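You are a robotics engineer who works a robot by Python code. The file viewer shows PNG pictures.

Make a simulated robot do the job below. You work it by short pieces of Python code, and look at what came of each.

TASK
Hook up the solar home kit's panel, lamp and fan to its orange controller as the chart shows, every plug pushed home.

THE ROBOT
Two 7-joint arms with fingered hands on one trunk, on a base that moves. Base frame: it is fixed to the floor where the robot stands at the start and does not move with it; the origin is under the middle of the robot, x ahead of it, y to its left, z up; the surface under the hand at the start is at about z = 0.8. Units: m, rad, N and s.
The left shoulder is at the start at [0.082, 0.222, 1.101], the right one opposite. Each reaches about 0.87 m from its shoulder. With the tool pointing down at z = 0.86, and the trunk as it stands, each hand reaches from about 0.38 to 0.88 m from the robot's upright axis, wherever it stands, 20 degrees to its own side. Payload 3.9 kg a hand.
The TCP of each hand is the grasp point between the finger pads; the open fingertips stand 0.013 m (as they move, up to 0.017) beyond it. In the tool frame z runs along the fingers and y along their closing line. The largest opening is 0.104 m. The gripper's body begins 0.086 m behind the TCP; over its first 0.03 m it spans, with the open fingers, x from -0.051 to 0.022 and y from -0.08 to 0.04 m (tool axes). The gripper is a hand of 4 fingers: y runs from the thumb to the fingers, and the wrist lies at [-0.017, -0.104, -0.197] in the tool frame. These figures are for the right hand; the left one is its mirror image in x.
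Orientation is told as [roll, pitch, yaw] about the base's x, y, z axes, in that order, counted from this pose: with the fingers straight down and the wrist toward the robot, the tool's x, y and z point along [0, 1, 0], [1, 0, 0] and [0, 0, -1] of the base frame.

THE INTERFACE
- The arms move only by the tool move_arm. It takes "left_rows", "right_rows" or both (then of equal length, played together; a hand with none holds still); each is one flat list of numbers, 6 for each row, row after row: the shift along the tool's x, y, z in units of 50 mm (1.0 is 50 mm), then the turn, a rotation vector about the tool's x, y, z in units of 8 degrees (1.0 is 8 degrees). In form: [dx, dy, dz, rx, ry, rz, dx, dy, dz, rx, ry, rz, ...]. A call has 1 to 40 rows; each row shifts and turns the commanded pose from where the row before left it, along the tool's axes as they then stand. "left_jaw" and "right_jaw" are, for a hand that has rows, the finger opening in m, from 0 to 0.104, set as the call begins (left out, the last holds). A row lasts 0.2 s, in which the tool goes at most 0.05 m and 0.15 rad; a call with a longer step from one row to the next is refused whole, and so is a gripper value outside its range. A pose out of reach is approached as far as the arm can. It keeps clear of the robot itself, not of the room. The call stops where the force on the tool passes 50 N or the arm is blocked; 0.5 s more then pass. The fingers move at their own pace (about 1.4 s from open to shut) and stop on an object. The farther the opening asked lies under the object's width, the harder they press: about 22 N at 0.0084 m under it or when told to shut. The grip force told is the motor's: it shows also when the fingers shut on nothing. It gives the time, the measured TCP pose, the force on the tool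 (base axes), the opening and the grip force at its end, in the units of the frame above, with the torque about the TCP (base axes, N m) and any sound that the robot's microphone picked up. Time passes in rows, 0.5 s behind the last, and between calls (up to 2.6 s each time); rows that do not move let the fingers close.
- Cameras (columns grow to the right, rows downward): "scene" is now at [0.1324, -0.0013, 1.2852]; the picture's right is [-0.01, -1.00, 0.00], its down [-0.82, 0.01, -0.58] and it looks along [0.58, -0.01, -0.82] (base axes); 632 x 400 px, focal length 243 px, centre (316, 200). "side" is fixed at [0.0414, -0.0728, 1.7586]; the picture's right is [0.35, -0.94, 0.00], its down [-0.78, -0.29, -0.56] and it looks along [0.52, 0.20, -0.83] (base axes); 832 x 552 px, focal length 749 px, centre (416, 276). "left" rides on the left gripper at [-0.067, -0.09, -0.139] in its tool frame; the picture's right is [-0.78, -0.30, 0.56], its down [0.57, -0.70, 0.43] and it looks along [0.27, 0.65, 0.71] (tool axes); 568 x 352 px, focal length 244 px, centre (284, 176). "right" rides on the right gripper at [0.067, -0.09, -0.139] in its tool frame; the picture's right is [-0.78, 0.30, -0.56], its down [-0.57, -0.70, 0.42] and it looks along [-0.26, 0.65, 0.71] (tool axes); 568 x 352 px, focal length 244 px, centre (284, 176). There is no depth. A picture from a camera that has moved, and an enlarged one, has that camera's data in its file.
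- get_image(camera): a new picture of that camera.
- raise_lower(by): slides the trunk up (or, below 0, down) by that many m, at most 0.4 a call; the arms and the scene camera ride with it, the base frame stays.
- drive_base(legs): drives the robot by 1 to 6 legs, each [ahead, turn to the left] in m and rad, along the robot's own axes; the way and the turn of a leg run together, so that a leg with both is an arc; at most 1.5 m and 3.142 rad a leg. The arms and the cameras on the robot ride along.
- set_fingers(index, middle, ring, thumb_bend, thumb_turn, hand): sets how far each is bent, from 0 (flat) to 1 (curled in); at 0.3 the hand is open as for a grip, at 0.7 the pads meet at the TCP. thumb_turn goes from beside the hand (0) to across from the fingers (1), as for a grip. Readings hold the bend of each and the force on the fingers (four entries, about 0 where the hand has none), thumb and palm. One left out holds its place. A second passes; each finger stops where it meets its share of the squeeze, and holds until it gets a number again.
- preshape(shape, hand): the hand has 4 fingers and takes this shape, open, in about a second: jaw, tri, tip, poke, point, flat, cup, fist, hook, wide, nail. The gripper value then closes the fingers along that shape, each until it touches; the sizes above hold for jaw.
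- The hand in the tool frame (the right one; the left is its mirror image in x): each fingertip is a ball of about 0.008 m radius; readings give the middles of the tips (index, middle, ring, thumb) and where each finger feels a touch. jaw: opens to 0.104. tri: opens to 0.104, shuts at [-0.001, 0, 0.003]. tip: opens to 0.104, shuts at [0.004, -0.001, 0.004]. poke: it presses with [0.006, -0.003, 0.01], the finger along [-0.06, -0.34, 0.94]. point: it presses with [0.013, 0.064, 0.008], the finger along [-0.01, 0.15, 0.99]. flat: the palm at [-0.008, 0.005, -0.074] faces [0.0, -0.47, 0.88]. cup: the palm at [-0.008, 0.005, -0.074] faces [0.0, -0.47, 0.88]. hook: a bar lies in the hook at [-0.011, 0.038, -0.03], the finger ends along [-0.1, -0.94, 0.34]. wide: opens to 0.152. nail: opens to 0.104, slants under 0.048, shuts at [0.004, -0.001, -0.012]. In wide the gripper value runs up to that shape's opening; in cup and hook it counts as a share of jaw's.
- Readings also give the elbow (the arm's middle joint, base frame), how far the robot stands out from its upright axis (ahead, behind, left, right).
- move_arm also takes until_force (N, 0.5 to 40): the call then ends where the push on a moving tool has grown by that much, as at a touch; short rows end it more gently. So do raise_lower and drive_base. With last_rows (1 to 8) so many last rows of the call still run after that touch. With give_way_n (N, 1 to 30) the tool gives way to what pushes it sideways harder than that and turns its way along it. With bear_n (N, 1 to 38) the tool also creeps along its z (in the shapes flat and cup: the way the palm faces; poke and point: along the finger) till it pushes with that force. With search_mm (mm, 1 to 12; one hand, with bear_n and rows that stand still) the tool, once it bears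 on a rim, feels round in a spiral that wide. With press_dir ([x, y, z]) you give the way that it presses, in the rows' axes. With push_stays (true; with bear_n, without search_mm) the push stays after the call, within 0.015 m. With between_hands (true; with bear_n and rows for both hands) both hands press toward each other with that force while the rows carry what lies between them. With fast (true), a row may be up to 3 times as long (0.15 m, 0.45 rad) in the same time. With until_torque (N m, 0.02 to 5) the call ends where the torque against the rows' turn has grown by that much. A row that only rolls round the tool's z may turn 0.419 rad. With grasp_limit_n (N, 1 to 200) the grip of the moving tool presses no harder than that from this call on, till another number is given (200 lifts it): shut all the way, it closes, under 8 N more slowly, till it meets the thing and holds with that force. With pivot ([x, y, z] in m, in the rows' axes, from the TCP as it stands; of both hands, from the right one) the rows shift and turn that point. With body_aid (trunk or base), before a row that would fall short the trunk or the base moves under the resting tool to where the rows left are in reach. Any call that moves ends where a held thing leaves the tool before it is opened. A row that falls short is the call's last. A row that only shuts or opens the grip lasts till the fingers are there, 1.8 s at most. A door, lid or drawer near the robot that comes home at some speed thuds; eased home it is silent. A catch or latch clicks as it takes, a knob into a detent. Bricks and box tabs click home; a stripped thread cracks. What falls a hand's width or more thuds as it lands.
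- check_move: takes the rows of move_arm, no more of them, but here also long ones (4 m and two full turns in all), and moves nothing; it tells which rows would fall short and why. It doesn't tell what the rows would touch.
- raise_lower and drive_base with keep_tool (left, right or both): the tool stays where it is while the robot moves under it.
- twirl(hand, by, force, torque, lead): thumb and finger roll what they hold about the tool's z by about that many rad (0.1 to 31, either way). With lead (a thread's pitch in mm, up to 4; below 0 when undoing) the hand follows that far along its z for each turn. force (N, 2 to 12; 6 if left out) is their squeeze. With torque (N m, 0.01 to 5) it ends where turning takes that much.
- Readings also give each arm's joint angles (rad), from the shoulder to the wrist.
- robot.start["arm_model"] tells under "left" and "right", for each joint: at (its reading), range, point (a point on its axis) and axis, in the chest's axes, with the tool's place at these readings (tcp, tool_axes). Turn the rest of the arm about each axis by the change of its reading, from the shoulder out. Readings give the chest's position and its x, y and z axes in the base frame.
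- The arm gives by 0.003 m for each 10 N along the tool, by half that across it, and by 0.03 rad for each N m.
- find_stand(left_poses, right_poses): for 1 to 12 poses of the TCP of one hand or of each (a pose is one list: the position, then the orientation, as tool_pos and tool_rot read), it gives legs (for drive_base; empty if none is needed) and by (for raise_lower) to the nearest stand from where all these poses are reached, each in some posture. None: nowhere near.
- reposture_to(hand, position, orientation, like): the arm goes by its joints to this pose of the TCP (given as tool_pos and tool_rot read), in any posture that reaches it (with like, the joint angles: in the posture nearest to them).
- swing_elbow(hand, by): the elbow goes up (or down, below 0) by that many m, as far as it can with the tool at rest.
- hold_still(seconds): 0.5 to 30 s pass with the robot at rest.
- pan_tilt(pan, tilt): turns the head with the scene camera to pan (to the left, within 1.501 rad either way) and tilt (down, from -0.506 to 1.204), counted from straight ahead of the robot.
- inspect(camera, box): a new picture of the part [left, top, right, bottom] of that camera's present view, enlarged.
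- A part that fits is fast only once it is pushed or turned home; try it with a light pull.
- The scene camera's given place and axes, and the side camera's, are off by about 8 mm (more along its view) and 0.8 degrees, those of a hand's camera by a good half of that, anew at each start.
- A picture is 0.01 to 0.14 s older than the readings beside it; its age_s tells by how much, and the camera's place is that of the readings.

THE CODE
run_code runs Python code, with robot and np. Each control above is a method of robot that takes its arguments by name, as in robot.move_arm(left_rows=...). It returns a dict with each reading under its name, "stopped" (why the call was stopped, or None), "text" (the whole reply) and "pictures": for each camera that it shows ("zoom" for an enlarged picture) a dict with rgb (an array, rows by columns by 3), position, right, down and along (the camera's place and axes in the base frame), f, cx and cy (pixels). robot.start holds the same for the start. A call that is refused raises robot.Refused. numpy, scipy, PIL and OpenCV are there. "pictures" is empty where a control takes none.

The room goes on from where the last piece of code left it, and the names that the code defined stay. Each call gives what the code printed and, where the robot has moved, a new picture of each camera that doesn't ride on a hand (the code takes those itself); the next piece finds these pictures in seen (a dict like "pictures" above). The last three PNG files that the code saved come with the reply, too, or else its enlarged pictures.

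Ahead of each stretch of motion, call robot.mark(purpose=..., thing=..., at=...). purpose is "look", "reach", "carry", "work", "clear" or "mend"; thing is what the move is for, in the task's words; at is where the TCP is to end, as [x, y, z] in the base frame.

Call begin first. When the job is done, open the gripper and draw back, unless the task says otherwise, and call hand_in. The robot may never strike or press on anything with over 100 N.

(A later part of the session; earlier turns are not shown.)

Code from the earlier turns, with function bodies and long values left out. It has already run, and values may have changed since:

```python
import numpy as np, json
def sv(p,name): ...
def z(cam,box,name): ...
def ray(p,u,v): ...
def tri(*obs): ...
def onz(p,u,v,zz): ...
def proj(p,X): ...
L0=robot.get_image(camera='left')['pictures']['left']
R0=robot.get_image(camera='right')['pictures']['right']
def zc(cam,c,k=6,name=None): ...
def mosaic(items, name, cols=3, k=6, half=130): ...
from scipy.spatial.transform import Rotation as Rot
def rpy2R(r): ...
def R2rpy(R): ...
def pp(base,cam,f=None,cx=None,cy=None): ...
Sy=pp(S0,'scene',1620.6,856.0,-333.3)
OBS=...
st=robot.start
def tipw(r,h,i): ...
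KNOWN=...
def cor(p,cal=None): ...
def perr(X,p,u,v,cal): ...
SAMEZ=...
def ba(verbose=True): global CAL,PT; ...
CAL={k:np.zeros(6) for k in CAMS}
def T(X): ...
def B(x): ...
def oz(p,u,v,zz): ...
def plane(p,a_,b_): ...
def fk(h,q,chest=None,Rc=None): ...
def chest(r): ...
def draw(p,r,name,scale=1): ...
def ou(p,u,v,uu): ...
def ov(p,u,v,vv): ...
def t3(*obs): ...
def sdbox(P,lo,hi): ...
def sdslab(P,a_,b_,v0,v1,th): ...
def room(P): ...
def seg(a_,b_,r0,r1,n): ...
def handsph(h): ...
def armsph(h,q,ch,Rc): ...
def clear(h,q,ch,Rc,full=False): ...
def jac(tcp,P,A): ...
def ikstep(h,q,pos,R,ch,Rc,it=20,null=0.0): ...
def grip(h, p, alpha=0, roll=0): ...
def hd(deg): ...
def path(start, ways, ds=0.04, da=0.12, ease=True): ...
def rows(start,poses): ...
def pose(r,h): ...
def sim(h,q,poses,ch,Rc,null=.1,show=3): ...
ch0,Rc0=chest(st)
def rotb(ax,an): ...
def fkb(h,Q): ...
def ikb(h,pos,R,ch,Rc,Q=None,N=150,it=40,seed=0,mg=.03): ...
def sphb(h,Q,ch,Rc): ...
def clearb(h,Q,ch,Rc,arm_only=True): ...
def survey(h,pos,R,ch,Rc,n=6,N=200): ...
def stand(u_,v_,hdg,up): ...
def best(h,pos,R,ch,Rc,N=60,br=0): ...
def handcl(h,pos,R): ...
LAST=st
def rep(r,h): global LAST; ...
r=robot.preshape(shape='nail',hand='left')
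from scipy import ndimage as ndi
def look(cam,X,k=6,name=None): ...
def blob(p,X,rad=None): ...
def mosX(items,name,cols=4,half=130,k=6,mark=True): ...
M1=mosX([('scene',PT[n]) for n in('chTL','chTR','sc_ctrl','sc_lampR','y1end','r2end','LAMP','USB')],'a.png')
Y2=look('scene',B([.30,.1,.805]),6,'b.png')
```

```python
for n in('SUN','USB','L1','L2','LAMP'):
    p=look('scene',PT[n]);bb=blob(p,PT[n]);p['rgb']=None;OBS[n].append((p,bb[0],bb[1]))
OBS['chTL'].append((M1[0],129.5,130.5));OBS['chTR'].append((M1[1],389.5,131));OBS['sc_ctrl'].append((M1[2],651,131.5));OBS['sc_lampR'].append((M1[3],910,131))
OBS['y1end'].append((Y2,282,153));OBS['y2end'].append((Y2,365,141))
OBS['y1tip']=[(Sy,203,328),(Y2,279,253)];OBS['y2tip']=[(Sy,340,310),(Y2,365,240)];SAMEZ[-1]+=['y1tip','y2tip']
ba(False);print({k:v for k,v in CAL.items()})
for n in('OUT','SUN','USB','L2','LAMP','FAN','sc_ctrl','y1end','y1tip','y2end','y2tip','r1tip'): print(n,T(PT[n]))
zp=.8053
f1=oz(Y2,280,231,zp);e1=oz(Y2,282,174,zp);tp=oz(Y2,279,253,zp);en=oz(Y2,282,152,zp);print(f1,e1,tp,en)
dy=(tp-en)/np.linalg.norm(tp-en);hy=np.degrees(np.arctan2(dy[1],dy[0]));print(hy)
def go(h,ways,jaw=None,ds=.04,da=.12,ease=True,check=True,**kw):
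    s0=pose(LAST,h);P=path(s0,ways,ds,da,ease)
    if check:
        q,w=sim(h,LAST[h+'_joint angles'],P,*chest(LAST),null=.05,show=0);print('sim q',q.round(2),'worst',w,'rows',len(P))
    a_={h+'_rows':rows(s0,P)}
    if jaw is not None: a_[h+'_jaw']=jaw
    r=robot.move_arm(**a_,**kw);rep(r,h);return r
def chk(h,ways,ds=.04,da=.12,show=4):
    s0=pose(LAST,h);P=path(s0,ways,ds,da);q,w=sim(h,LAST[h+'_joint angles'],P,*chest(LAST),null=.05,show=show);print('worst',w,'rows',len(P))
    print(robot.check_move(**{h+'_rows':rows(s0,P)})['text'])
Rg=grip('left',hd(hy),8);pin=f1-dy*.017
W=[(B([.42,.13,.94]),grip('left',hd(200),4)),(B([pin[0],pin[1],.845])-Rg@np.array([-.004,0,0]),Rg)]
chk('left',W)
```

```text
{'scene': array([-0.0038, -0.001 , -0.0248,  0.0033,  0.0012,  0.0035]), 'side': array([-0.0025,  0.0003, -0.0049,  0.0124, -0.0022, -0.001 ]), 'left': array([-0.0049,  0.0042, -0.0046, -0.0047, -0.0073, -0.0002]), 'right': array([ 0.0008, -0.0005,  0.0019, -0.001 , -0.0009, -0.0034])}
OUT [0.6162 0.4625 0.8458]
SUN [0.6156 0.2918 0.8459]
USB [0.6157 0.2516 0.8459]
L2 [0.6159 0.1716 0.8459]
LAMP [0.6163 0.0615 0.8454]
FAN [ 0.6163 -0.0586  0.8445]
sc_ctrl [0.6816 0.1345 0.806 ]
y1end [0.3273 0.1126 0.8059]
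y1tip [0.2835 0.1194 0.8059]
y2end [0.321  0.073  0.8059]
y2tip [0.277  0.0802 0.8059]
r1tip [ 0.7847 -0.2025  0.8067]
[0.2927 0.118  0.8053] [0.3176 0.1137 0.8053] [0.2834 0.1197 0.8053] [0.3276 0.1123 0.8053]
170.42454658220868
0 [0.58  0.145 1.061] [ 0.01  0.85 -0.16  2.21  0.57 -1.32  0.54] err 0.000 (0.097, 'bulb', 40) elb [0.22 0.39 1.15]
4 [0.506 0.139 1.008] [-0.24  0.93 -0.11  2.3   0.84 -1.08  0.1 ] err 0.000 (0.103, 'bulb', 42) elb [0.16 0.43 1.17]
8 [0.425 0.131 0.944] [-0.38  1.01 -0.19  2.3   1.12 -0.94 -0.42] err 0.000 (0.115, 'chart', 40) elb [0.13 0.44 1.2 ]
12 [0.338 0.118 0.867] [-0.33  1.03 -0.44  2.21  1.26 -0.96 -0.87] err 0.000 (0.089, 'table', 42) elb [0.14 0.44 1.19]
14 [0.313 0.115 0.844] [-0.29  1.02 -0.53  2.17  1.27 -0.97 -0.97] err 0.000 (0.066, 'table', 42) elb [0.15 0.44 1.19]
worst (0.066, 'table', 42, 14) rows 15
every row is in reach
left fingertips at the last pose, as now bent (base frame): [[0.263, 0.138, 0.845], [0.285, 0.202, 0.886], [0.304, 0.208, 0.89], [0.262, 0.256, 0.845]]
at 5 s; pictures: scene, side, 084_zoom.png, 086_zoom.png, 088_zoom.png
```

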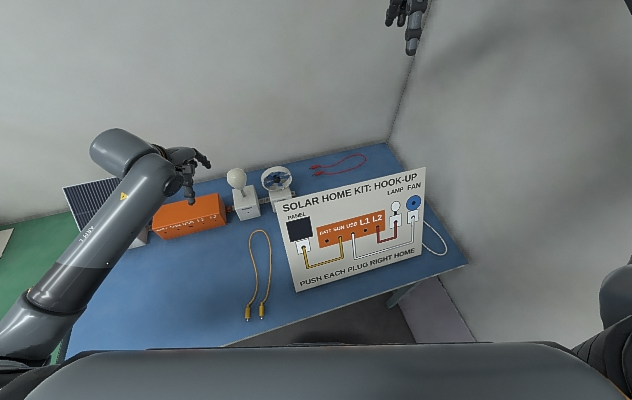

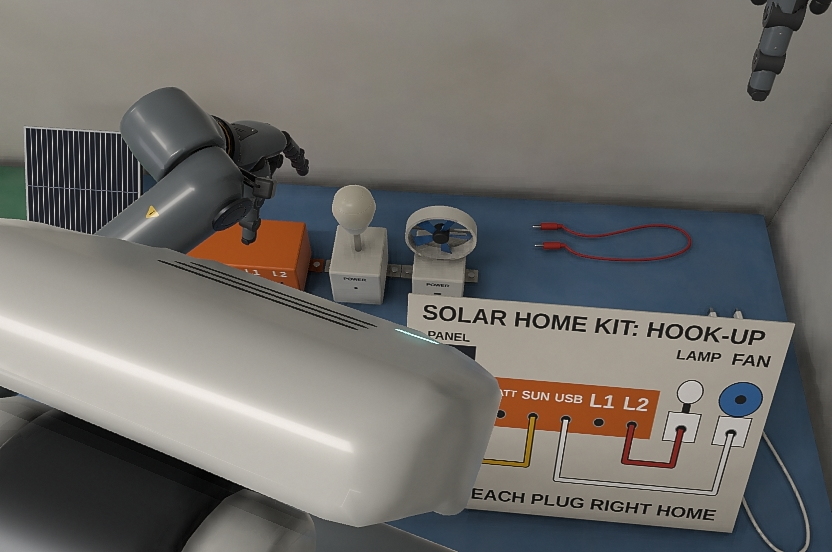

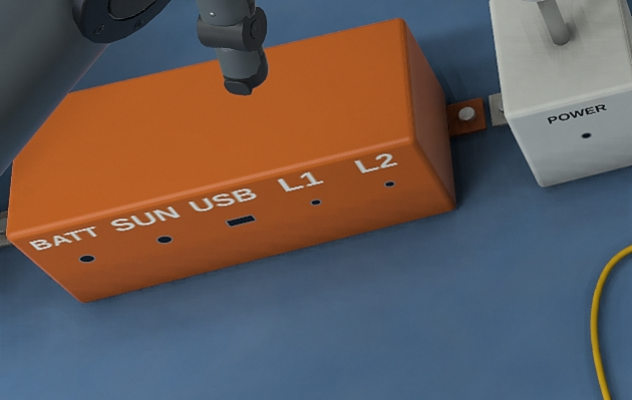

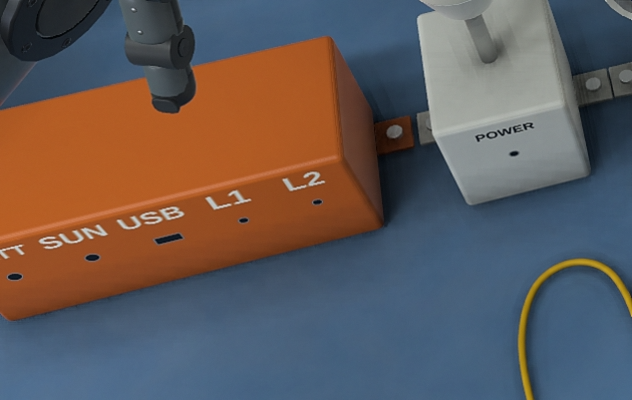

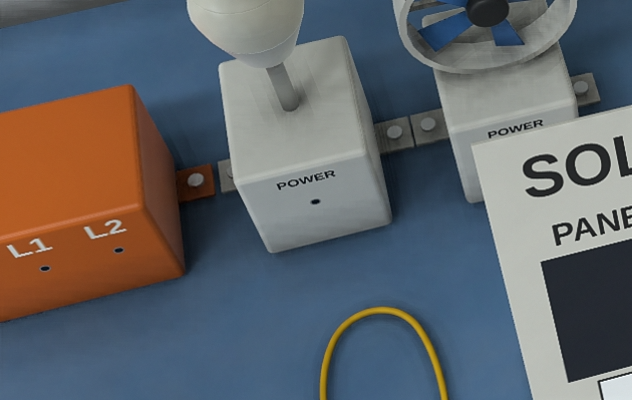

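```python
ZT=.800
robot.mark(purpose='reach',thing="yellow cable's plug for the panel",at=[float(x) for x in W[-1][0]])
r=go('left',W,jaw=.024)
print(T(W[-1][0]),R2rpy(W[-1][1]))
Pp=B(pin)
H1=look('left',(Pp+np.array(r['left_tool_pos']))/2,2.5,'a.png');S3=look('scene',(Pp+np.array(r['left_tool_pos']))/2,5,'b.png')
sv(robot.get_image(camera='left')['pictures']['left'],'c.png')
```

```text
sim q [-0.29  1.02 -0.53  2.17  1.27 -0.97 -0.97] worst (0.065, 'table', 42, 14) rows 15
t 8.6 stop: None | T [0.3107 0.1163 0.8457] rot [-0.143, -0.002, -1.459] F [-0.3  0.3 -0.5] M [0.01, -0.02, 0.01] open 0.0243 grip 0.0
  q [-0.325, 0.991, -0.494, 2.176, 1.255, -1.002, -0.983] elb [0.14  0.437 1.179] chest z 1.3469 clear (0.068, 'table', 42)
  tips [[-0.0085, 0.0179, -0.0117], [0.0105, -0.003, -0.0462], [0.03, -0.0069, -0.054], [-0.0013, -0.0191, -0.0127]] ff [0.0, 0.0, 0.0, 0.0, 0.1, 0.0] bend [0.72, 0.93, 0.95, 0.5, 1.0]
   ["left joints allow a turn about the tool's z of: [3.84, -1.571]"]
[0.3134 0.1145 0.8444] [-0.1396  0.     -1.4587]
at 9 s; pictures: scene, side, a.png, b.png, c.png
```

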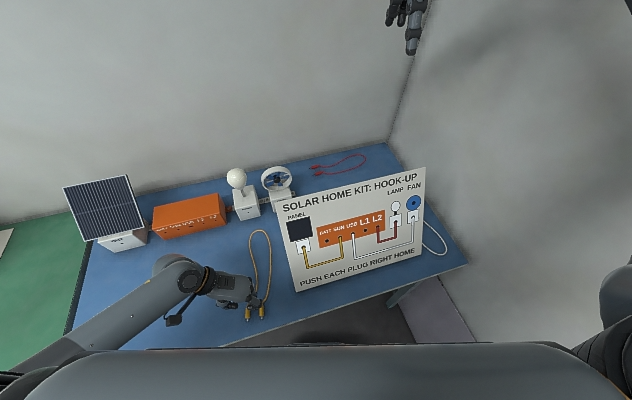

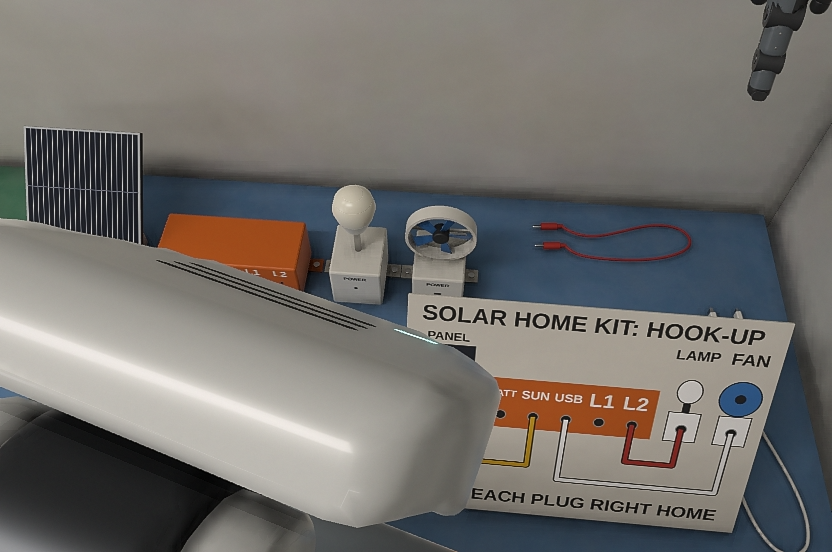

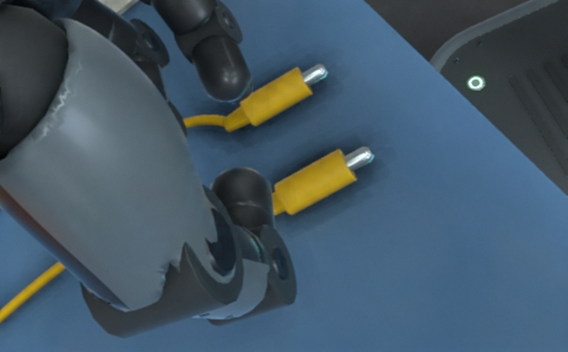

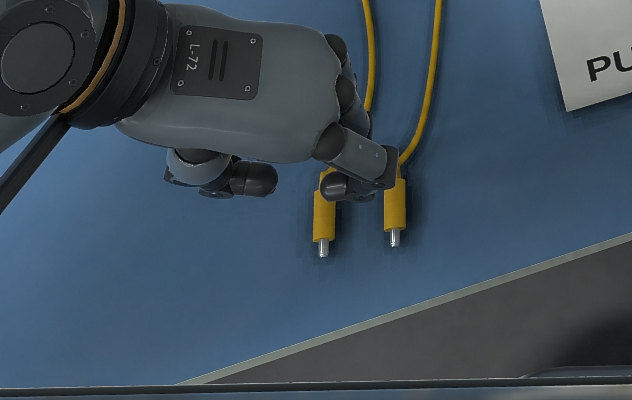

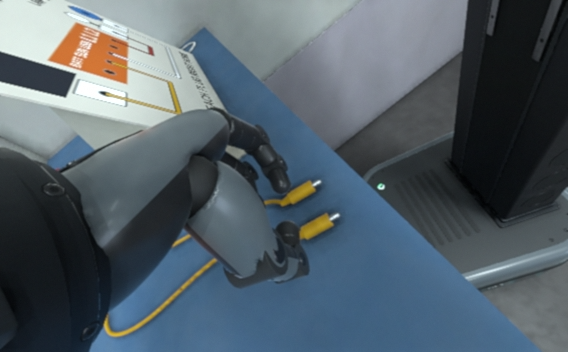

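```python
Hh=look('left',B([.30,.10,.815]),5,'a.png');Sh=look('scene',B([.305,.115,.85]),6,'b.png');So=look('scene',PT['OUT'],6,'c.png')
print(blob(So,PT['OUT']))
for n in('y1tip','y2tip','y1end','y2end'): print(n,proj(cor(Hh),PT[n]),proj(cor(Sh),PT[n]))
for i in(0,3): print(i,proj(cor(Hh),tipw(LAST,'left',i)),proj(cor(Sh),tipw(LAST,'left',i)))
```

```text
(np.float64(319.2402597402597), np.float64(200.05844155844156), array([317.9605, 199.9405]))
y1tip [437.7189 217.6968] [336.3026 269.9057]
y2tip [345.0215  48.366 ] [421.7949 257.6829]
y1end [214.4581 341.6283] [338.081 170.196]
y2end [147.1813 163.3095] [421.1397 158.2199]
0 [168.7692  60.484 ] [347.7515 194.077 ]
3 [206.8398 296.4904] [264.8203 188.3577]
at 9 s; pictures: a.png, b.png, c.png
```

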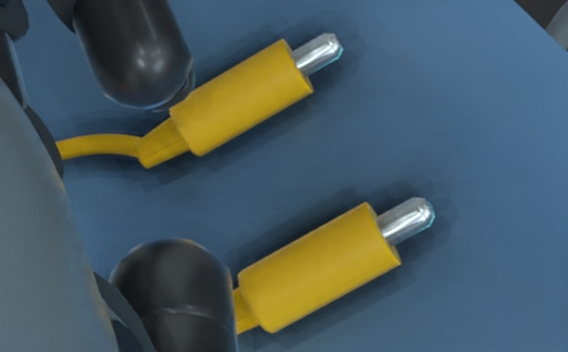

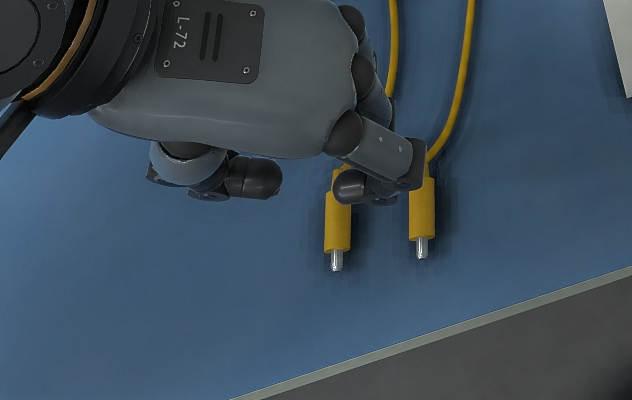

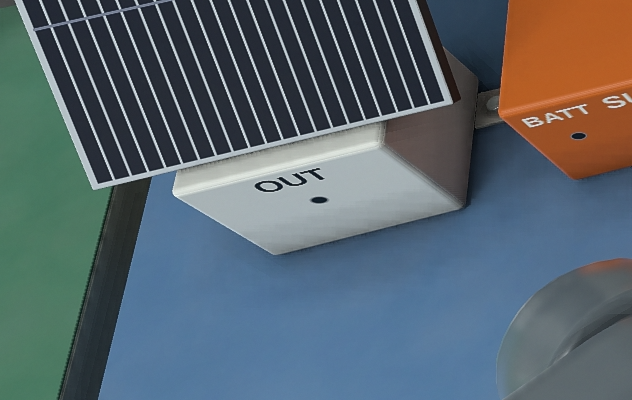

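```python
OBS['OUT'].append((So,319.2,200.1))
OBS['y1tip'].append((Hh,433,212));OBS['y2tip'].append((Hh,340,45));OBS['y2end'].append((Hh,143,155))
K2=[(tipw(LAST,'left',0),Hh,137,53),(tipw(LAST,'left',3),Hh,172,299),(tipw(LAST,'left',0),Sh,349.5,186.5),(tipw(LAST,'left',3),Sh,264,180)]
KNOWN+=K2+K2
ba()
p_,R_=pose(LAST,'left')
def tl(X,h='left',r=None):
    p_,R_=pose(r or LAST,h);return R_.T@(X-p_)
for n,o in dict(index=[(Hh,137,53),(Sh,349.5,186.5)],thumb=[(Hh,172,299),(Sh,264,180)],tIP=[(H1,279,266),(Sh,208,194)],iDIP=[(H1,226,24),(Sh,380,201)]).items():
    X,e=tri(*[(cor(p),u,v) for p,u,v in o]);print(n,tl(X),e)
q=cor(Hh);print('cam in tool',tl(q['position']),'raw',tl(np.array(Hh['position'])))
```

```text
scene [-0.0031  0.     -0.0263  0.0027  0.0009  0.0032]
side [-0.0022  0.0008 -0.0063  0.0114 -0.0028 -0.0013]
left [-0.0005  0.0041 -0.0058 -0.0078 -0.0143 -0.0002]
right [ 0.0007 -0.0002  0.0007 -0.0033 -0.0006 -0.0034]
SUN [0.5089 0.4496 0.8465] [0.0, 0.0, 0.1] sd [1.3 1.4 1.8]
USB [0.5201 0.4109 0.8465] [0.0, 0.1, 0.1] sd [1.3 1.3 1.8]
L1 [0.5313 0.3725 0.8465] [0.1, 0.2, 0.1] sd [1.3 1.2 1.8]
L2 [0.5423 0.3342 0.8465] [0.1, 0.1, 0.2] sd [1.3 1.1 1.8]
sc_ctrl [0.6161 0.3168 0.806 ] [0.6, 0.4, 0.2, 0.3] sd [1.6 1.2 2. ]
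sc_lampR [0.6498 0.1991 0.806 ] [0.4, 0.2, 0.2] sd [1.8 1.1 2. ]
sc_fanL [0.6556 0.179  0.806 ] [0.4, 0.2, 0.2] sd [1.8 1.  2. ]
sc_fanR [0.6828 0.0837 0.8059] [0.5, 0.3] sd [1.9 1.1 2. ]
LAMP [0.5729 0.2283 0.8463] [0.2, 0.1, 0.0, 0.2] sd [1.5 0.9 2.1]
FAN [0.6071 0.1133 0.844 ] [0.0, 0.0] sd [1.7 0.9 2.3]
OUT [0.4624 0.6137 0.8464] [0.3, 0.1, 0.4] sd [1.8 2.6 2.8]
r1tip [0.8106 0.0217 0.8035] [0.1, 0.3] sd [2.8 1.3 2.9]
r2tip [0.774  0.0072 0.8035] [0.2, 0.7] sd [2.7 1.2 2.9]
r1end [ 0.8288 -0.0244  0.8035] [0.3, 0.8, 0.3] sd [2.9 1.3 2.9]
r2end [ 0.7921 -0.0388  0.8036] [0.1, 0.4, 0.1] sd [2.7 1.2 2.9]
wAtip [ 0.7463 -0.2699  0.8161] [0.1, 0.1] sd [3.2 1.7 4. ]
wCtip [ 0.7628 -0.3073  0.8116] [0.0, 0.0] sd [3.4 1.9 4. ]
y1end [0.2819 0.1983 0.8048] [0.2, 0.2, 0.6] sd [0.7 0.6 1.3]
y2end [0.2866 0.1584 0.805 ] [0.3, 0.1, 0.5, 0.2] sd [0.6 0.6 1.2]
chTL [0.4576 0.0986 1.0661] [0.1, 0.0, 0.3] sd [1.2 0.7 1.4]
chTR [ 0.5701 -0.3059  1.0661] [0.2, 0.1, 0.1, 0.4] sd [1.7 1.2 1.4]
y1tip [0.2376 0.193  0.8048] [0.4, 0.3, 0.1] sd [0.7 0.6 1.3]
y2tip [0.2424 0.1535 0.8047] [0.1, 0.4, 0.2] sd [0.6 0.7 1.2]
[1.6, 3.2, 0.6, 2.8, 0.8, 0.6, 2.6, 0.7, 1.7, 1.6, 1.3, 1.4, 1.7, 1.6, 1.3, 1.4] 23.236362783346145
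index [-0.0077  0.0189 -0.0126] [0.0002, 0.0002]
thumb [ 0.0001 -0.0195 -0.013 ] [0.0001, 0.0001]
tIP [-0.005  -0.0423 -0.0176] [0.0003, 0.0003]
iDIP [-0.0159  0.0332 -0.0144] [0.0009, 0.0009]
cam in tool [-0.0636 -0.0955 -0.1423] raw [-0.0648 -0.089  -0.1397]
at 9 s; pictures: none, as the robot has not moved
```

```python
def camT(p): return np.array(p['position'],float),np.array([p['right'],p['down'],p['along']],float).T
for nm,p,r_,h in(('L0',L0,st,'left'),('Hh',Hh,LAST,'left'),('R0',R0,st,'right'),('Rnow',robot.get_image(camera='right')['pictures']['right'],LAST,'right')):
    o,A=camT(p);p_,R_=pose(r_,h);tcp,Rt,_,_=fk(h,r_[h+'_joint angles'],*chest(r_))
    print(nm,o,'read',R_.T@(o-p_),(R_.T@A)[:,2],'fk',Rt.T@(o-tcp),(Rt.T@A)[:,2])
g=robot.get_image(camera='left');print(g.keys());print(g['text']);print(repr(g['pictures']['left']['position']))
print(robot.start['text'][:600])
```

```text
L0 [0.4365 0.2346 1.207 ] read [-0.0671 -0.0896 -0.1388] [0.2625 0.6498 0.7133] fk [-0.0666 -0.0892 -0.1395] [0.2632 0.6492 0.7136]
Hh [0.2127 0.2812 0.993 ] read [-0.0648 -0.089  -0.1397] [0.265 0.648 0.714] fk [-0.0645 -0.089  -0.1385] [0.2633 0.6483 0.7143]
R0 [ 0.5084 -0.0902  1.266 ] read [ 0.0671 -0.0892 -0.139 ] [-0.2651  0.6495  0.7128] fk [ 0.0684 -0.0893 -0.139 ] [-0.2656  0.6496  0.7125]
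Rnow [ 0.5077 -0.0893  1.5153] read [ 0.0677 -0.0907 -0.1379] [-0.2654  0.6491  0.7129] fk [ 0.0676 -0.0894 -0.1381] [-0.2651  0.6488  0.7132]
dict_keys(['stopped', 'text', 'taken', 'pictures'])
taken
array([0.2127, 0.2812, 0.993 ])
time_s: 0.0
left_tool_pos: [0.5258, 0.3019, 1.0681]
left_tool_rot: [0.001, 0.002, 0.001]
left_contact_force: [0.0, 0.5, 0.3]
left_moment: [0.03, 0.0, -0.02]
left_opening: 0.1036
left_gripper_force: 0.1
left_shape: jaw
left_bend: [0.3, 0.3, 0.3, 0.3, 0.98]
left_finger forces: [0.1, 0.0, 0.0, 0.0, 0.0, 0.1]
left_fingertips: [[-0.0117, 0.0594, 0.0037], [0.0109, 0.06, 0.0035], [0.0349, 0.0594, -0.0007], [-0.0007, -0.0602, 0.0003]]
left_joint angles: [0.6, 0.995, 0.058, 2.194, 1.021, -1.909, 0.656]
left_elbow: [0.2297, 0.4501, 1.001]
right_tool_pos: [0.5974, -0.1572, 1.1268]
right_tool_rot: [0.001,
at 9 s; pictures: none, as the robot has not moved
```

```python
r=robot.hold_still(seconds=.5);rep(r,'left')
g=robot.get_image(camera='left')['pictures']['left'];o,A=camT(g);p_,R_=pose(r,'left');print(o,R_.T@(o-p_),(R_.T@A))
o0,A0=camT(L0);print(rpy2R([0,0,0]).T@A0,pose(st,'left')[1].T@A0);o0,A0=camT(R0);print(pose(st,'right')[1].T@A0)
```

```text
t 9.1 stop: None | T [0.3116 0.1164 0.8467] rot [-0.141, -0.002, -1.459] F [-0.1  0.5  0.4] M [0.0, 0.02, 0.01] open 0.0243 grip 0.1
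  q [-0.326, 0.991, -0.492, 2.176, 1.257, -1.002, -0.983] elb [0.139 0.435 1.183] chest z 1.3469 clear (0.068, 'table', 42)
  tips [[-0.0085, 0.0179, -0.0117], [0.0105, -0.003, -0.0462], [0.03, -0.0069, -0.054], [-0.0013, -0.0191, -0.0127]] ff [0.1, 0.0, 0.1, 0.1, 0.1, 0.0] bend [0.72, 0.93, 0.95, 0.5, 1.0]
[0.2128 0.2814 0.9935] [-0.0651 -0.0889 -0.1392] [[-0.7762  0.5723  0.2645]
 [-0.2963 -0.7012  0.6484]
 [ 0.5564  0.4249  0.7139]]
[[-0.7759  0.573   0.2639]
 [-0.2973 -0.7011  0.6481]
 [ 0.5564  0.4245  0.7143]] [[-0.7762  0.5733  0.2625]
 [-0.297  -0.6997  0.6498]
 [ 0.5562  0.4265  0.7133]]
[[-0.7742 -0.5746 -0.2651]
 [ 0.2972 -0.7     0.6495]
 [-0.5587  0.424   0.7128]]
at 9 s; pictures: scene, side
```

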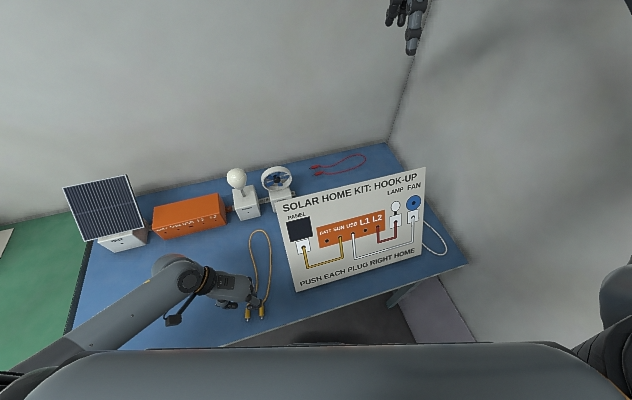

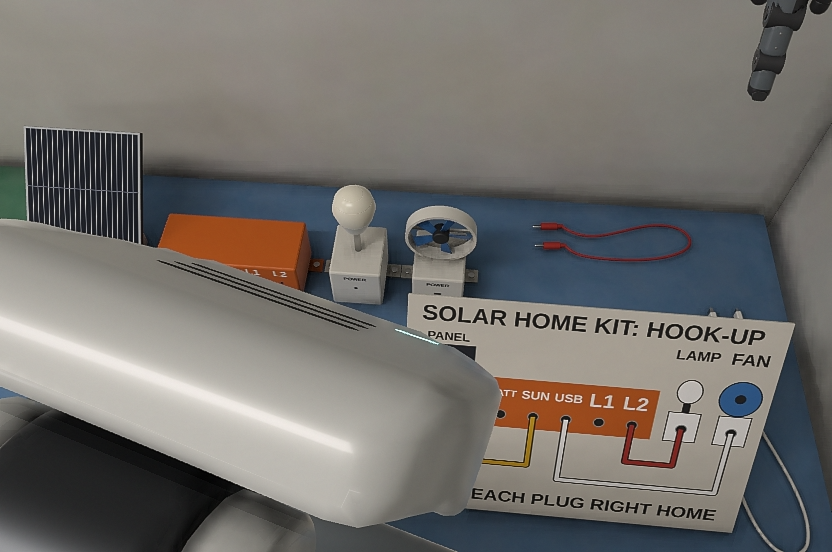

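```python
Ml=np.array([[-.7757,.573,.2645],[-.297,-.701,.6484],[.557,.4245,.7139]]);u_,_,v_=np.linalg.svd(Ml);Ml=u_@v_
Mr=np.array([[-.7757,-.573,-.2645],[.297,-.701,.6484],[-.557,.4245,.7139]]);u_,_,v_=np.linalg.svd(Mr);Mr=u_@v_
MNT={'left':(np.array([-.067,-.0896,-.139]),Ml),'right':(np.array([.067,-.0896,-.139]),Mr)}
def ppose(p):
    o,A=camT(p);u_,_,v_=np.linalg.svd(A);A=u_@v_;m,M=MNT[p['cam']];R=A@M.T;return o-R@m,R
def cpose(h):
    p=robot.get_image(camera=h)['pictures'][h];p['cam']=h;return ppose(p)
p_,R_=ppose(Hh);ti=[p_+R_@np.array(LAST['left_fingertips'][i]) for i in(0,3)]
K2=[(ti[0],Hh,137,53),(ti[1],Hh,172,299),(ti[0],Sh,349.5,186.5),(ti[1],Sh,264,180)]
KNOWN=KNOWN[:8]+K2+K2;ba(False)
print(CAL)
for n in('OUT','SUN','USB','L2','LAMP','FAN','sc_ctrl','y1end','y1tip','y2end','y2tip','r1tip'): print(n,T(PT[n]))
print('cpose',T(cpose('left')[0]),R2rpy(cpose('left')[1]))
for n,o in dict(index=[(Hh,137,53),(Sh,349.5,186.5)],thumb=[(Hh,172,299),(Sh,264,180)],tIP=[(H1,279,266),(Sh,208,194)],iDIP=[(H1,226,24),(Sh,380,201)],front=[(Hh,384,234),(Sh,337,249)],rear=[(Hh,255,301)]).items():
    X=tri(*[(cor(p),u,v) for p,u,v in o])[0] if len(o)>1 else onz(cor(o[0][0]),*o[0][1:],PT['y1tip'][2]);print(n,R_.T@(X-p_),T(X))
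print([round(1e3*np.linalg.norm(perr(X,p,u,v,CAL)[0]),1) for X,p,u,v in KNOWN])
```

```text
{'scene': array([-0.0033, -0.0008, -0.0251,  0.003 ,  0.0008,  0.0028]), 'side': array([-0.0023,  0.0008, -0.0052,  0.0122, -0.0025, -0.0019]), 'left': array([-0.0026,  0.0049, -0.0048, -0.0046, -0.0112, -0.0013]), 'right': array([ 0.0008, -0.0004,  0.0017, -0.0013, -0.0008, -0.0039])}
OUT [0.6148 0.4622 0.846 ]
SUN [0.6144 0.2916 0.8461]
USB [0.6146 0.2515 0.8461]
L2 [0.6148 0.1715 0.8461]
LAMP [0.6153 0.0615 0.8456]
FAN [ 0.616  -0.0586  0.844 ]
sc_ctrl [0.6808 0.1345 0.8059]
y1end [0.3266 0.1124 0.8056]
y1tip [0.2828 0.1194 0.8055]
y2end [0.3201 0.0727 0.8057]
y2tip [0.2765 0.0802 0.8054]
r1tip [ 0.7851 -0.2024  0.8055]
cpose [0.3133 0.1154 0.8466] [-0.1417 -0.0021 -1.4583]
index [-0.0088  0.0187 -0.0127] [0.3031 0.0981 0.8599]
thumb [-0.001  -0.0197 -0.0132] [0.3171 0.1346 0.8592]
tIP [-0.0061 -0.0424 -0.018 ] [0.3165 0.1578 0.8646]
iDIP [-0.0169  0.0329 -0.0145] [0.293  0.0854 0.8628]
front [-0.0156  0.0013  0.0425] [0.2915 0.1176 0.8061]
rear [0.0098 0.0021 0.0395] [0.3166 0.1126 0.8055]
[np.float64(1.3), np.float64(2.7), np.float64(0.3), np.float64(2.1), np.float64(1.2), np.float64(1.1), np.float64(1.4), np.float64(0.1), np.float64(1.3), np.float64(0.7), np.float64(0.6), np.float64(0.7), np.float64(1.3), np.float64(0.7), np.float64(0.6), np.float64(0.7)]
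at 9 s; pictures: none, as the robot has not moved
```

```python
def pinch(h,p,alpha=20,roll=0,c=None):
    c=np.array(c if c is not None else [.25*(1 if h=='right' else -1),.966,.05]);c=c/np.linalg.norm(c)
    z1=np.array([0,0,1.]);z1-=(z1@c)*c;z1/=np.linalg.norm(z1);F=np.c_[np.cross(c,z1),c,z1]
    return grip(h,p,alpha,roll)@F.T
PM={'left':np.array([-.0038,-.0003,.004]),'right':np.array([.0038,-.0003,.004])}
def go(h,ways,jaw=None,ds=.04,da=.12,ease=True,check=True,pad=0,**kw):
    s0=cpose(h);P=path(s0,ways,ds,da,ease)
    if check:
        q,w=sim(h,LAST[h+'_joint angles'],P,*chest(LAST),null=.05,show=0);print('sim q',q.round(2),'worst',w,'rows',len(P))
    a_={h+'_rows':rows(s0,P)+[0.]*6*pad}
    if jaw is not None: a_[h+'_jaw']=jaw
    r=robot.move_arm(**a_,**kw);rep(r,h);p_,R_=cpose(h)
    print('  cpose',T(p_),'off mm',(T(p_-ways[-1][0])*1e3).round(1),'deg',np.degrees(T(Rot.from_matrix(R_@ways[-1][1].T).as_rotvec())).round(2));return r
f1=np.array([.2915,.1176,.8063]);dy=T(PT['y1tip']-PT['y1end']);dy[2]=0;dy/=np.linalg.norm(dy);hy=np.degrees(np.arctan2(dy[1],dy[0]));pin=f1-dy*.016;print(hy,pin)
Rg=pinch('left',hd(hy),20)
tgt=B([pin[0],pin[1],.835])-Rg@PM['left']
robot.mark(purpose='reach',thing="yellow cable's plug for the panel",at=[float(x) for x in B([pin[0],pin[1],.81])-Rg@PM['left']])
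r=robot.preshape(shape='tip',hand='left');rep(r,'left')
r=go('left',[(tgt,Rg)],jaw=.024,ds=.005,da=.07,pad=1)
Hh=look('left',B([pin[0],pin[1],.825]),3,'a.png');Sh=look('scene',B([pin[0],pin[1],.83]),6,'b.png')
```

```text
170.9761760782708 [0.3073 0.1151 0.8063]
t 10.0 stop: None | T [0.3116 0.1164 0.8468] rot [-0.141, -0.002, -1.457] F [ 0.3 -0.4 -0.1] M [0.01, 0.02, 0.02] open 0.0915 grip 0.1
  q [-0.326, 0.993, -0.492, 2.176, 1.257, -1.002, -0.983] elb [0.139 0.435 1.183] chest z 1.3469 clear (0.068, 'table', 42)
  tips [[-0.0118, 0.0562, 0.0044], [0.0105, -0.003, -0.0462], [0.03, -0.0069, -0.054], [0.0004, -0.0575, 0.002]] ff [0.1, 0.0, 0.0, 0.0, 0.0, 0.1] bend [0.33, 0.93, 0.95, 0.35, 0.98]
sim q [-0.28  0.97 -0.5   2.09  1.32 -1.   -0.72] worst (0.048, 'table', 42, 6) rows 7
t 12.6 stop: None | T [0.3127 0.1137 0.8355] rot [-0.35, 0.043, -1.197] F [-0.6  0.1 -0.1] M [0.01, -0.02, 0.0] open 0.025 grip 0.0
  q [-0.3, 0.932, -0.476, 2.084, 1.299, -1.031, -0.726] elb [0.143 0.424 1.165] chest z 1.3469 clear (0.047, 'table', 42)
  tips [[-0.0076, 0.018, 0.0038], [0.0115, -0.0035, -0.0451], [0.03, -0.0069, -0.054], [-0.0002, -0.0211, 0.003]] ff [0.0, 0.0, 0.0, 0.0, 0.1, 0.0] bend [0.62, 0.93, 0.95, 0.6, 1.0]
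   ["left joints allow a turn about the tool's z of: [3.142, -2.269]"]
  cpose [0.3142 0.1132 0.8355] off mm [ 1.9 -2.  -1.9] deg [ 0.32 -0.04 -0.14]
at 13 s; pictures: scene, side, a.png, b.png
```

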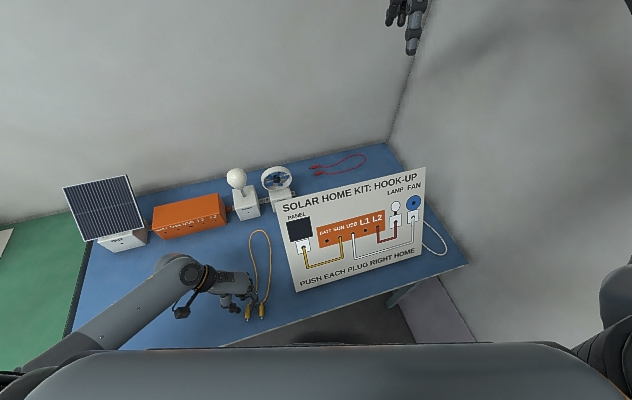

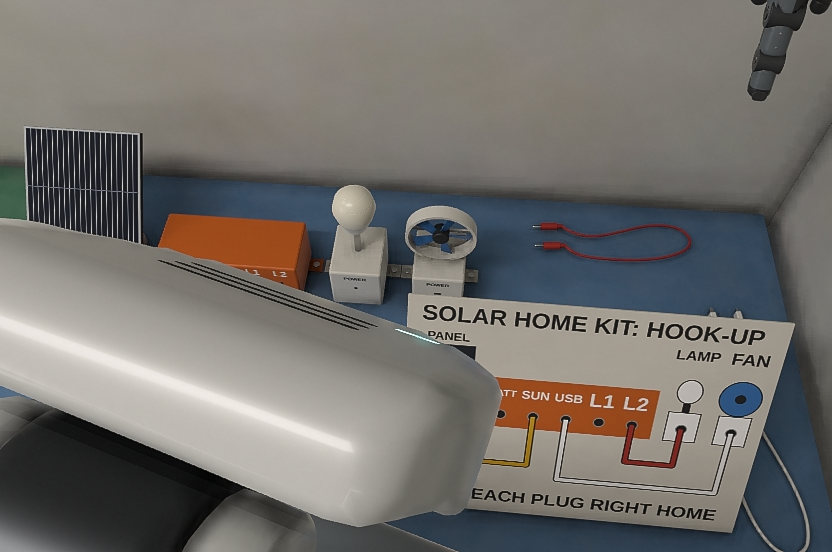

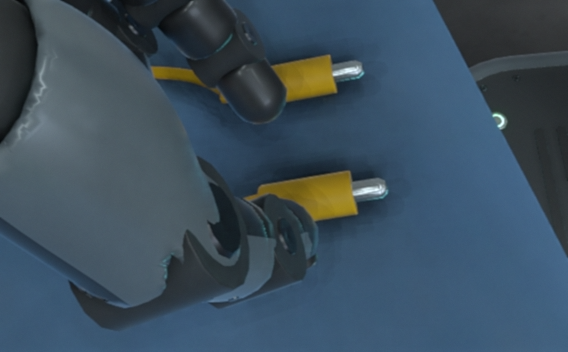

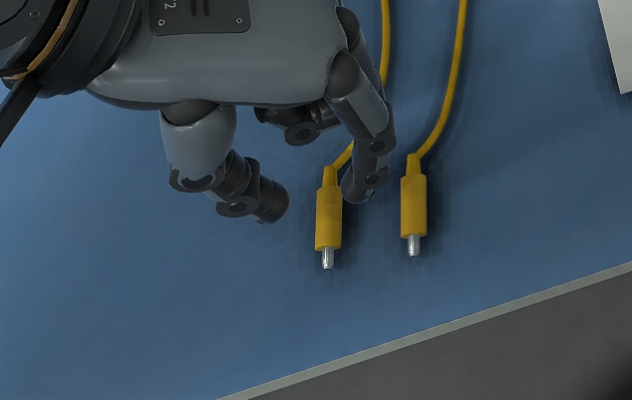

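```python
tgt=B([pin[0],pin[1],.806])-Rg@PM['left']
mid=B([pin[0],pin[1],.822])-Rg@PM['left']
r=go('left',[(mid,Rg),(tgt,Rg)],ds=.004,ease=False,until_force=2.0)
p_,R_=cpose('left');print([T(p_+R_@np.array(t)) for t in r['left_fingertips']])
Hh=look('left',B(pin),4,'a.png');Sh=look('scene',B(pin),6,'b.png')
```

```text
sim q [-0.25  0.92 -0.54  1.99  1.31 -0.98 -0.78] worst (0.019, 'table', 42, 6) rows 7
t 14.7 stop: stopped in row 7 (left hand): the force on the tool changed by as much as was asked; the commanded pose now lies on the row's line, as far along as the tool got | T [0.3121 0.114  0.812 ] rot [-0.353, 0.036, -1.197] F [0.2 0.1 0.4] M [0.05, 0.01, -0.02] open 0.0248 grip 0.1
  q [-0.279, 0.895, -0.511, 2.005, 1.302, -1.009, -0.78] elb [0.139 0.415 1.158] chest z 1.3469 clear (0.023, 'table', 42)
  tips [[-0.0076, 0.0189, 0.0041], [0.0115, -0.0035, -0.0451], [0.03, -0.0069, -0.054], [-0.0003, -0.0203, 0.0031]] ff [0.0, 0.1, 0.1, 0.0, 0.8, 0.0] bend [0.61, 0.93, 0.95, 0.6, 1.0]
   ["left joints allow a turn about the tool's z of: [3.142, -2.094]", "stopped in row 7 (left hand): the force on the tool changed by as much as was asked; the commanded pose now lies on the row's line, as far along as the tool got"]
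  cpose [0.3132 0.1141 0.8136] off mm [ 1.  -1.1  5.1] deg [-0.3   0.08 -0.07]
[array([0.3065, 0.0945, 0.8117]), array([0.3392, 0.1187, 0.852 ]), array([0.3593, 0.124 , 0.8541]), array([0.3099, 0.1342, 0.8115])]
at 15 s; pictures: scene, side, a.png, b.png
```

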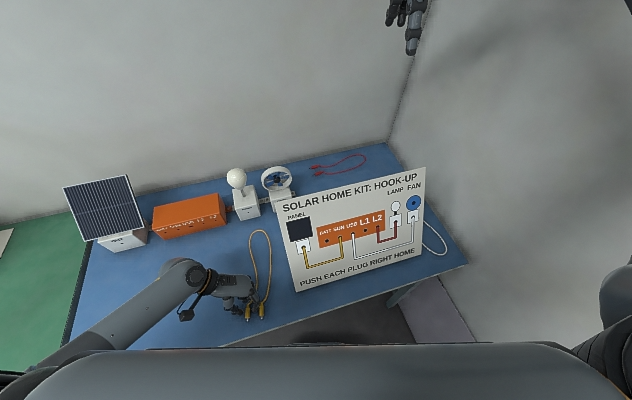

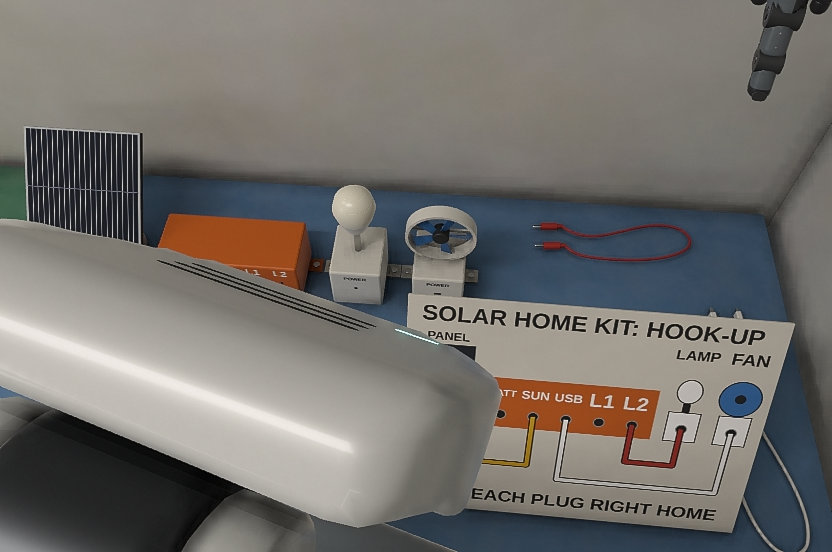

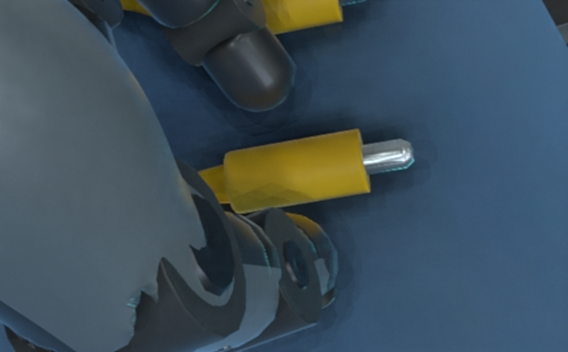

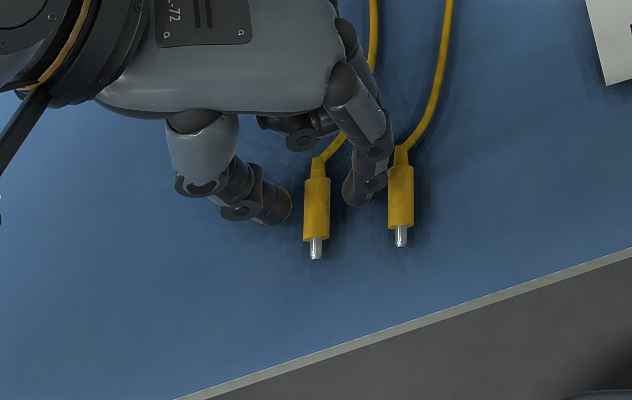

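```python
r=robot.move_arm(left_rows=[0.]*6,left_jaw=0.0,grasp_limit_n=10);rep(r,'left')
p_,R_=cpose('left');print(T(p_),[T(p_+R_@np.array(t)) for t in r['left_fingertips']])
print([ (k,v) for k,v in r.items() if 'touch' in k or 'feel' in k])
Hh=look('left',B(pin),5,'a.png');Sh=look('scene',B(pin),6,'b.png')
```

```text
t 16.4 stop: None | T [0.3115 0.1146 0.8123] rot [-0.353, 0.036, -1.197] F [0.4 0.6 2.3] M [0.05, 0.02, 0.02] open 0.0044 grip 4.7
  q [-0.283, 0.897, -0.51, 2.009, 1.3, -1.009, -0.778] elb [0.141 0.415 1.158] chest z 1.3469 clear (0.024, 'table', 42)
  tips [[-0.0065, 0.0071, 0.0034], [0.0114, -0.0039, -0.0498], [0.0297, -0.0069, -0.0589], [0.0004, -0.0126, 0.0029]] ff [4.2, 0.0, 0.1, 0.0, 5.9, 0.1] bend [0.7, 0.96, 0.98, 0.67, 1.0]
   ["left joints allow a turn about the tool's z of: [3.142, -2.094]"]
[0.3122 0.1146 0.8137] [array([0.3056, 0.1068, 0.8125]), array([0.3397, 0.1197, 0.8566]), array([0.3597, 0.1245, 0.8589]), array([0.3104, 0.1271, 0.8112])]
[('left_touch', [[-0.0051, 0.0029, 0.0066], None, None, [-0.0002, -0.0085, 0.0064]])]
at 16 s; pictures: scene, side, a.png, b.png
```

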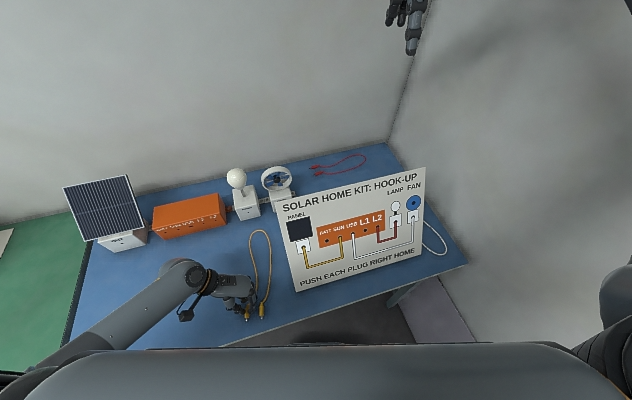

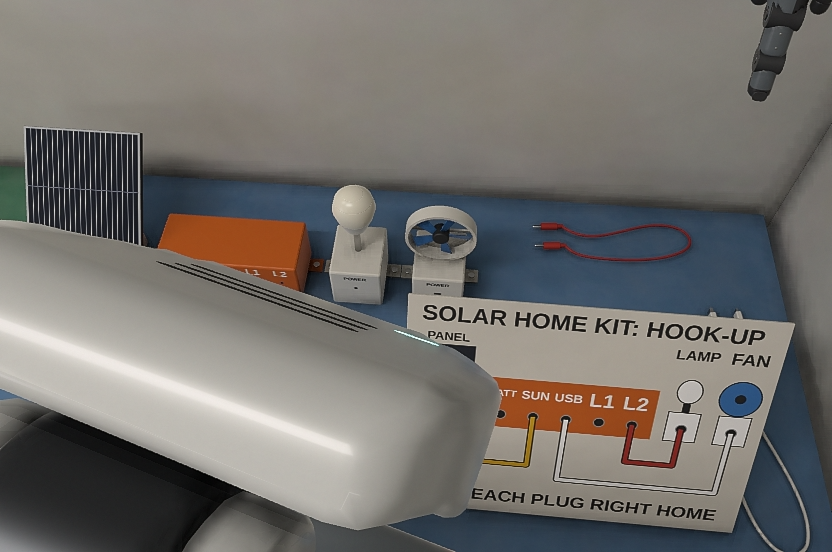

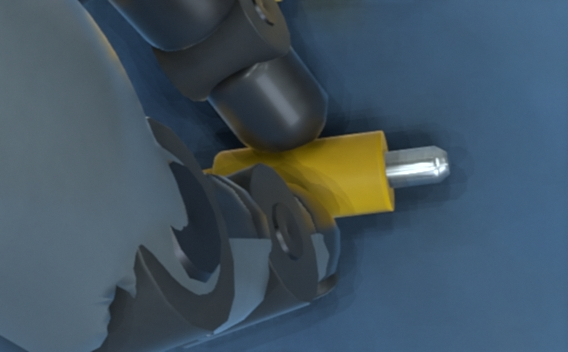

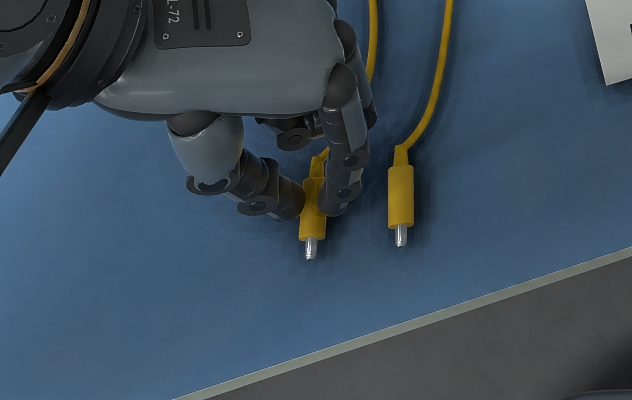

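```python
r=robot.hold_still(seconds=.5);rep(r,'left');print(r['left_touch'])
Hh=look('left',B(pin),6,'a.png');Sh=look('scene',B(pin),6,'b.png')
p_,R_=cpose('left')
for i in(0,3): 
    X=p_+R_@np.array(r['left_fingertips'][i]);print(T(X),proj(cor(Hh),X),proj(cor(Sh),X));X=p_+R_@np.array(r['left_touch'][i]);print('  touch',T(X),proj(cor(Hh),X),proj(cor(Sh),X))
```

```text
t 16.9 stop: None | T [0.3115 0.1146 0.8123] rot [-0.353, 0.036, -1.197] F [-0.8  0.4  3. ] M [0.03, 0.06, 0.03] open 0.004 grip 4.6
  q [-0.283, 0.897, -0.51, 2.009, 1.3, -1.009, -0.778] elb [0.141 0.415 1.158] chest z 1.3469 clear (0.024, 'table', 42)
  tips [[-0.0065, 0.0071, 0.0034], [0.0113, -0.0026, -0.0507], [0.0297, -0.0069, -0.0589], [0.0004, -0.0126, 0.0029]] ff [4.2, 0.0, 0.0, 0.0, 5.9, 0.0] bend [0.7, 0.96, 0.99, 0.67, 1.0]
[[-0.0048, 0.0025, 0.0062], None, None, [0.0012, -0.0094, 0.0071]]
[0.3056 0.1068 0.8125] [268.6518  94.8041] [331.5474 196.0526]
  touch [0.3058 0.1116 0.8094] [281.4261 137.8738] [322.9216 200.154 ]
[0.3104 0.1271 0.8112] [273.4559 253.3528] [287.8382 199.8055]
  touch [0.31   0.124  0.8069] [278.1258 243.4807] [296.7397 200.4863]
at 17 s; pictures: scene, side, a.png, b.png
```

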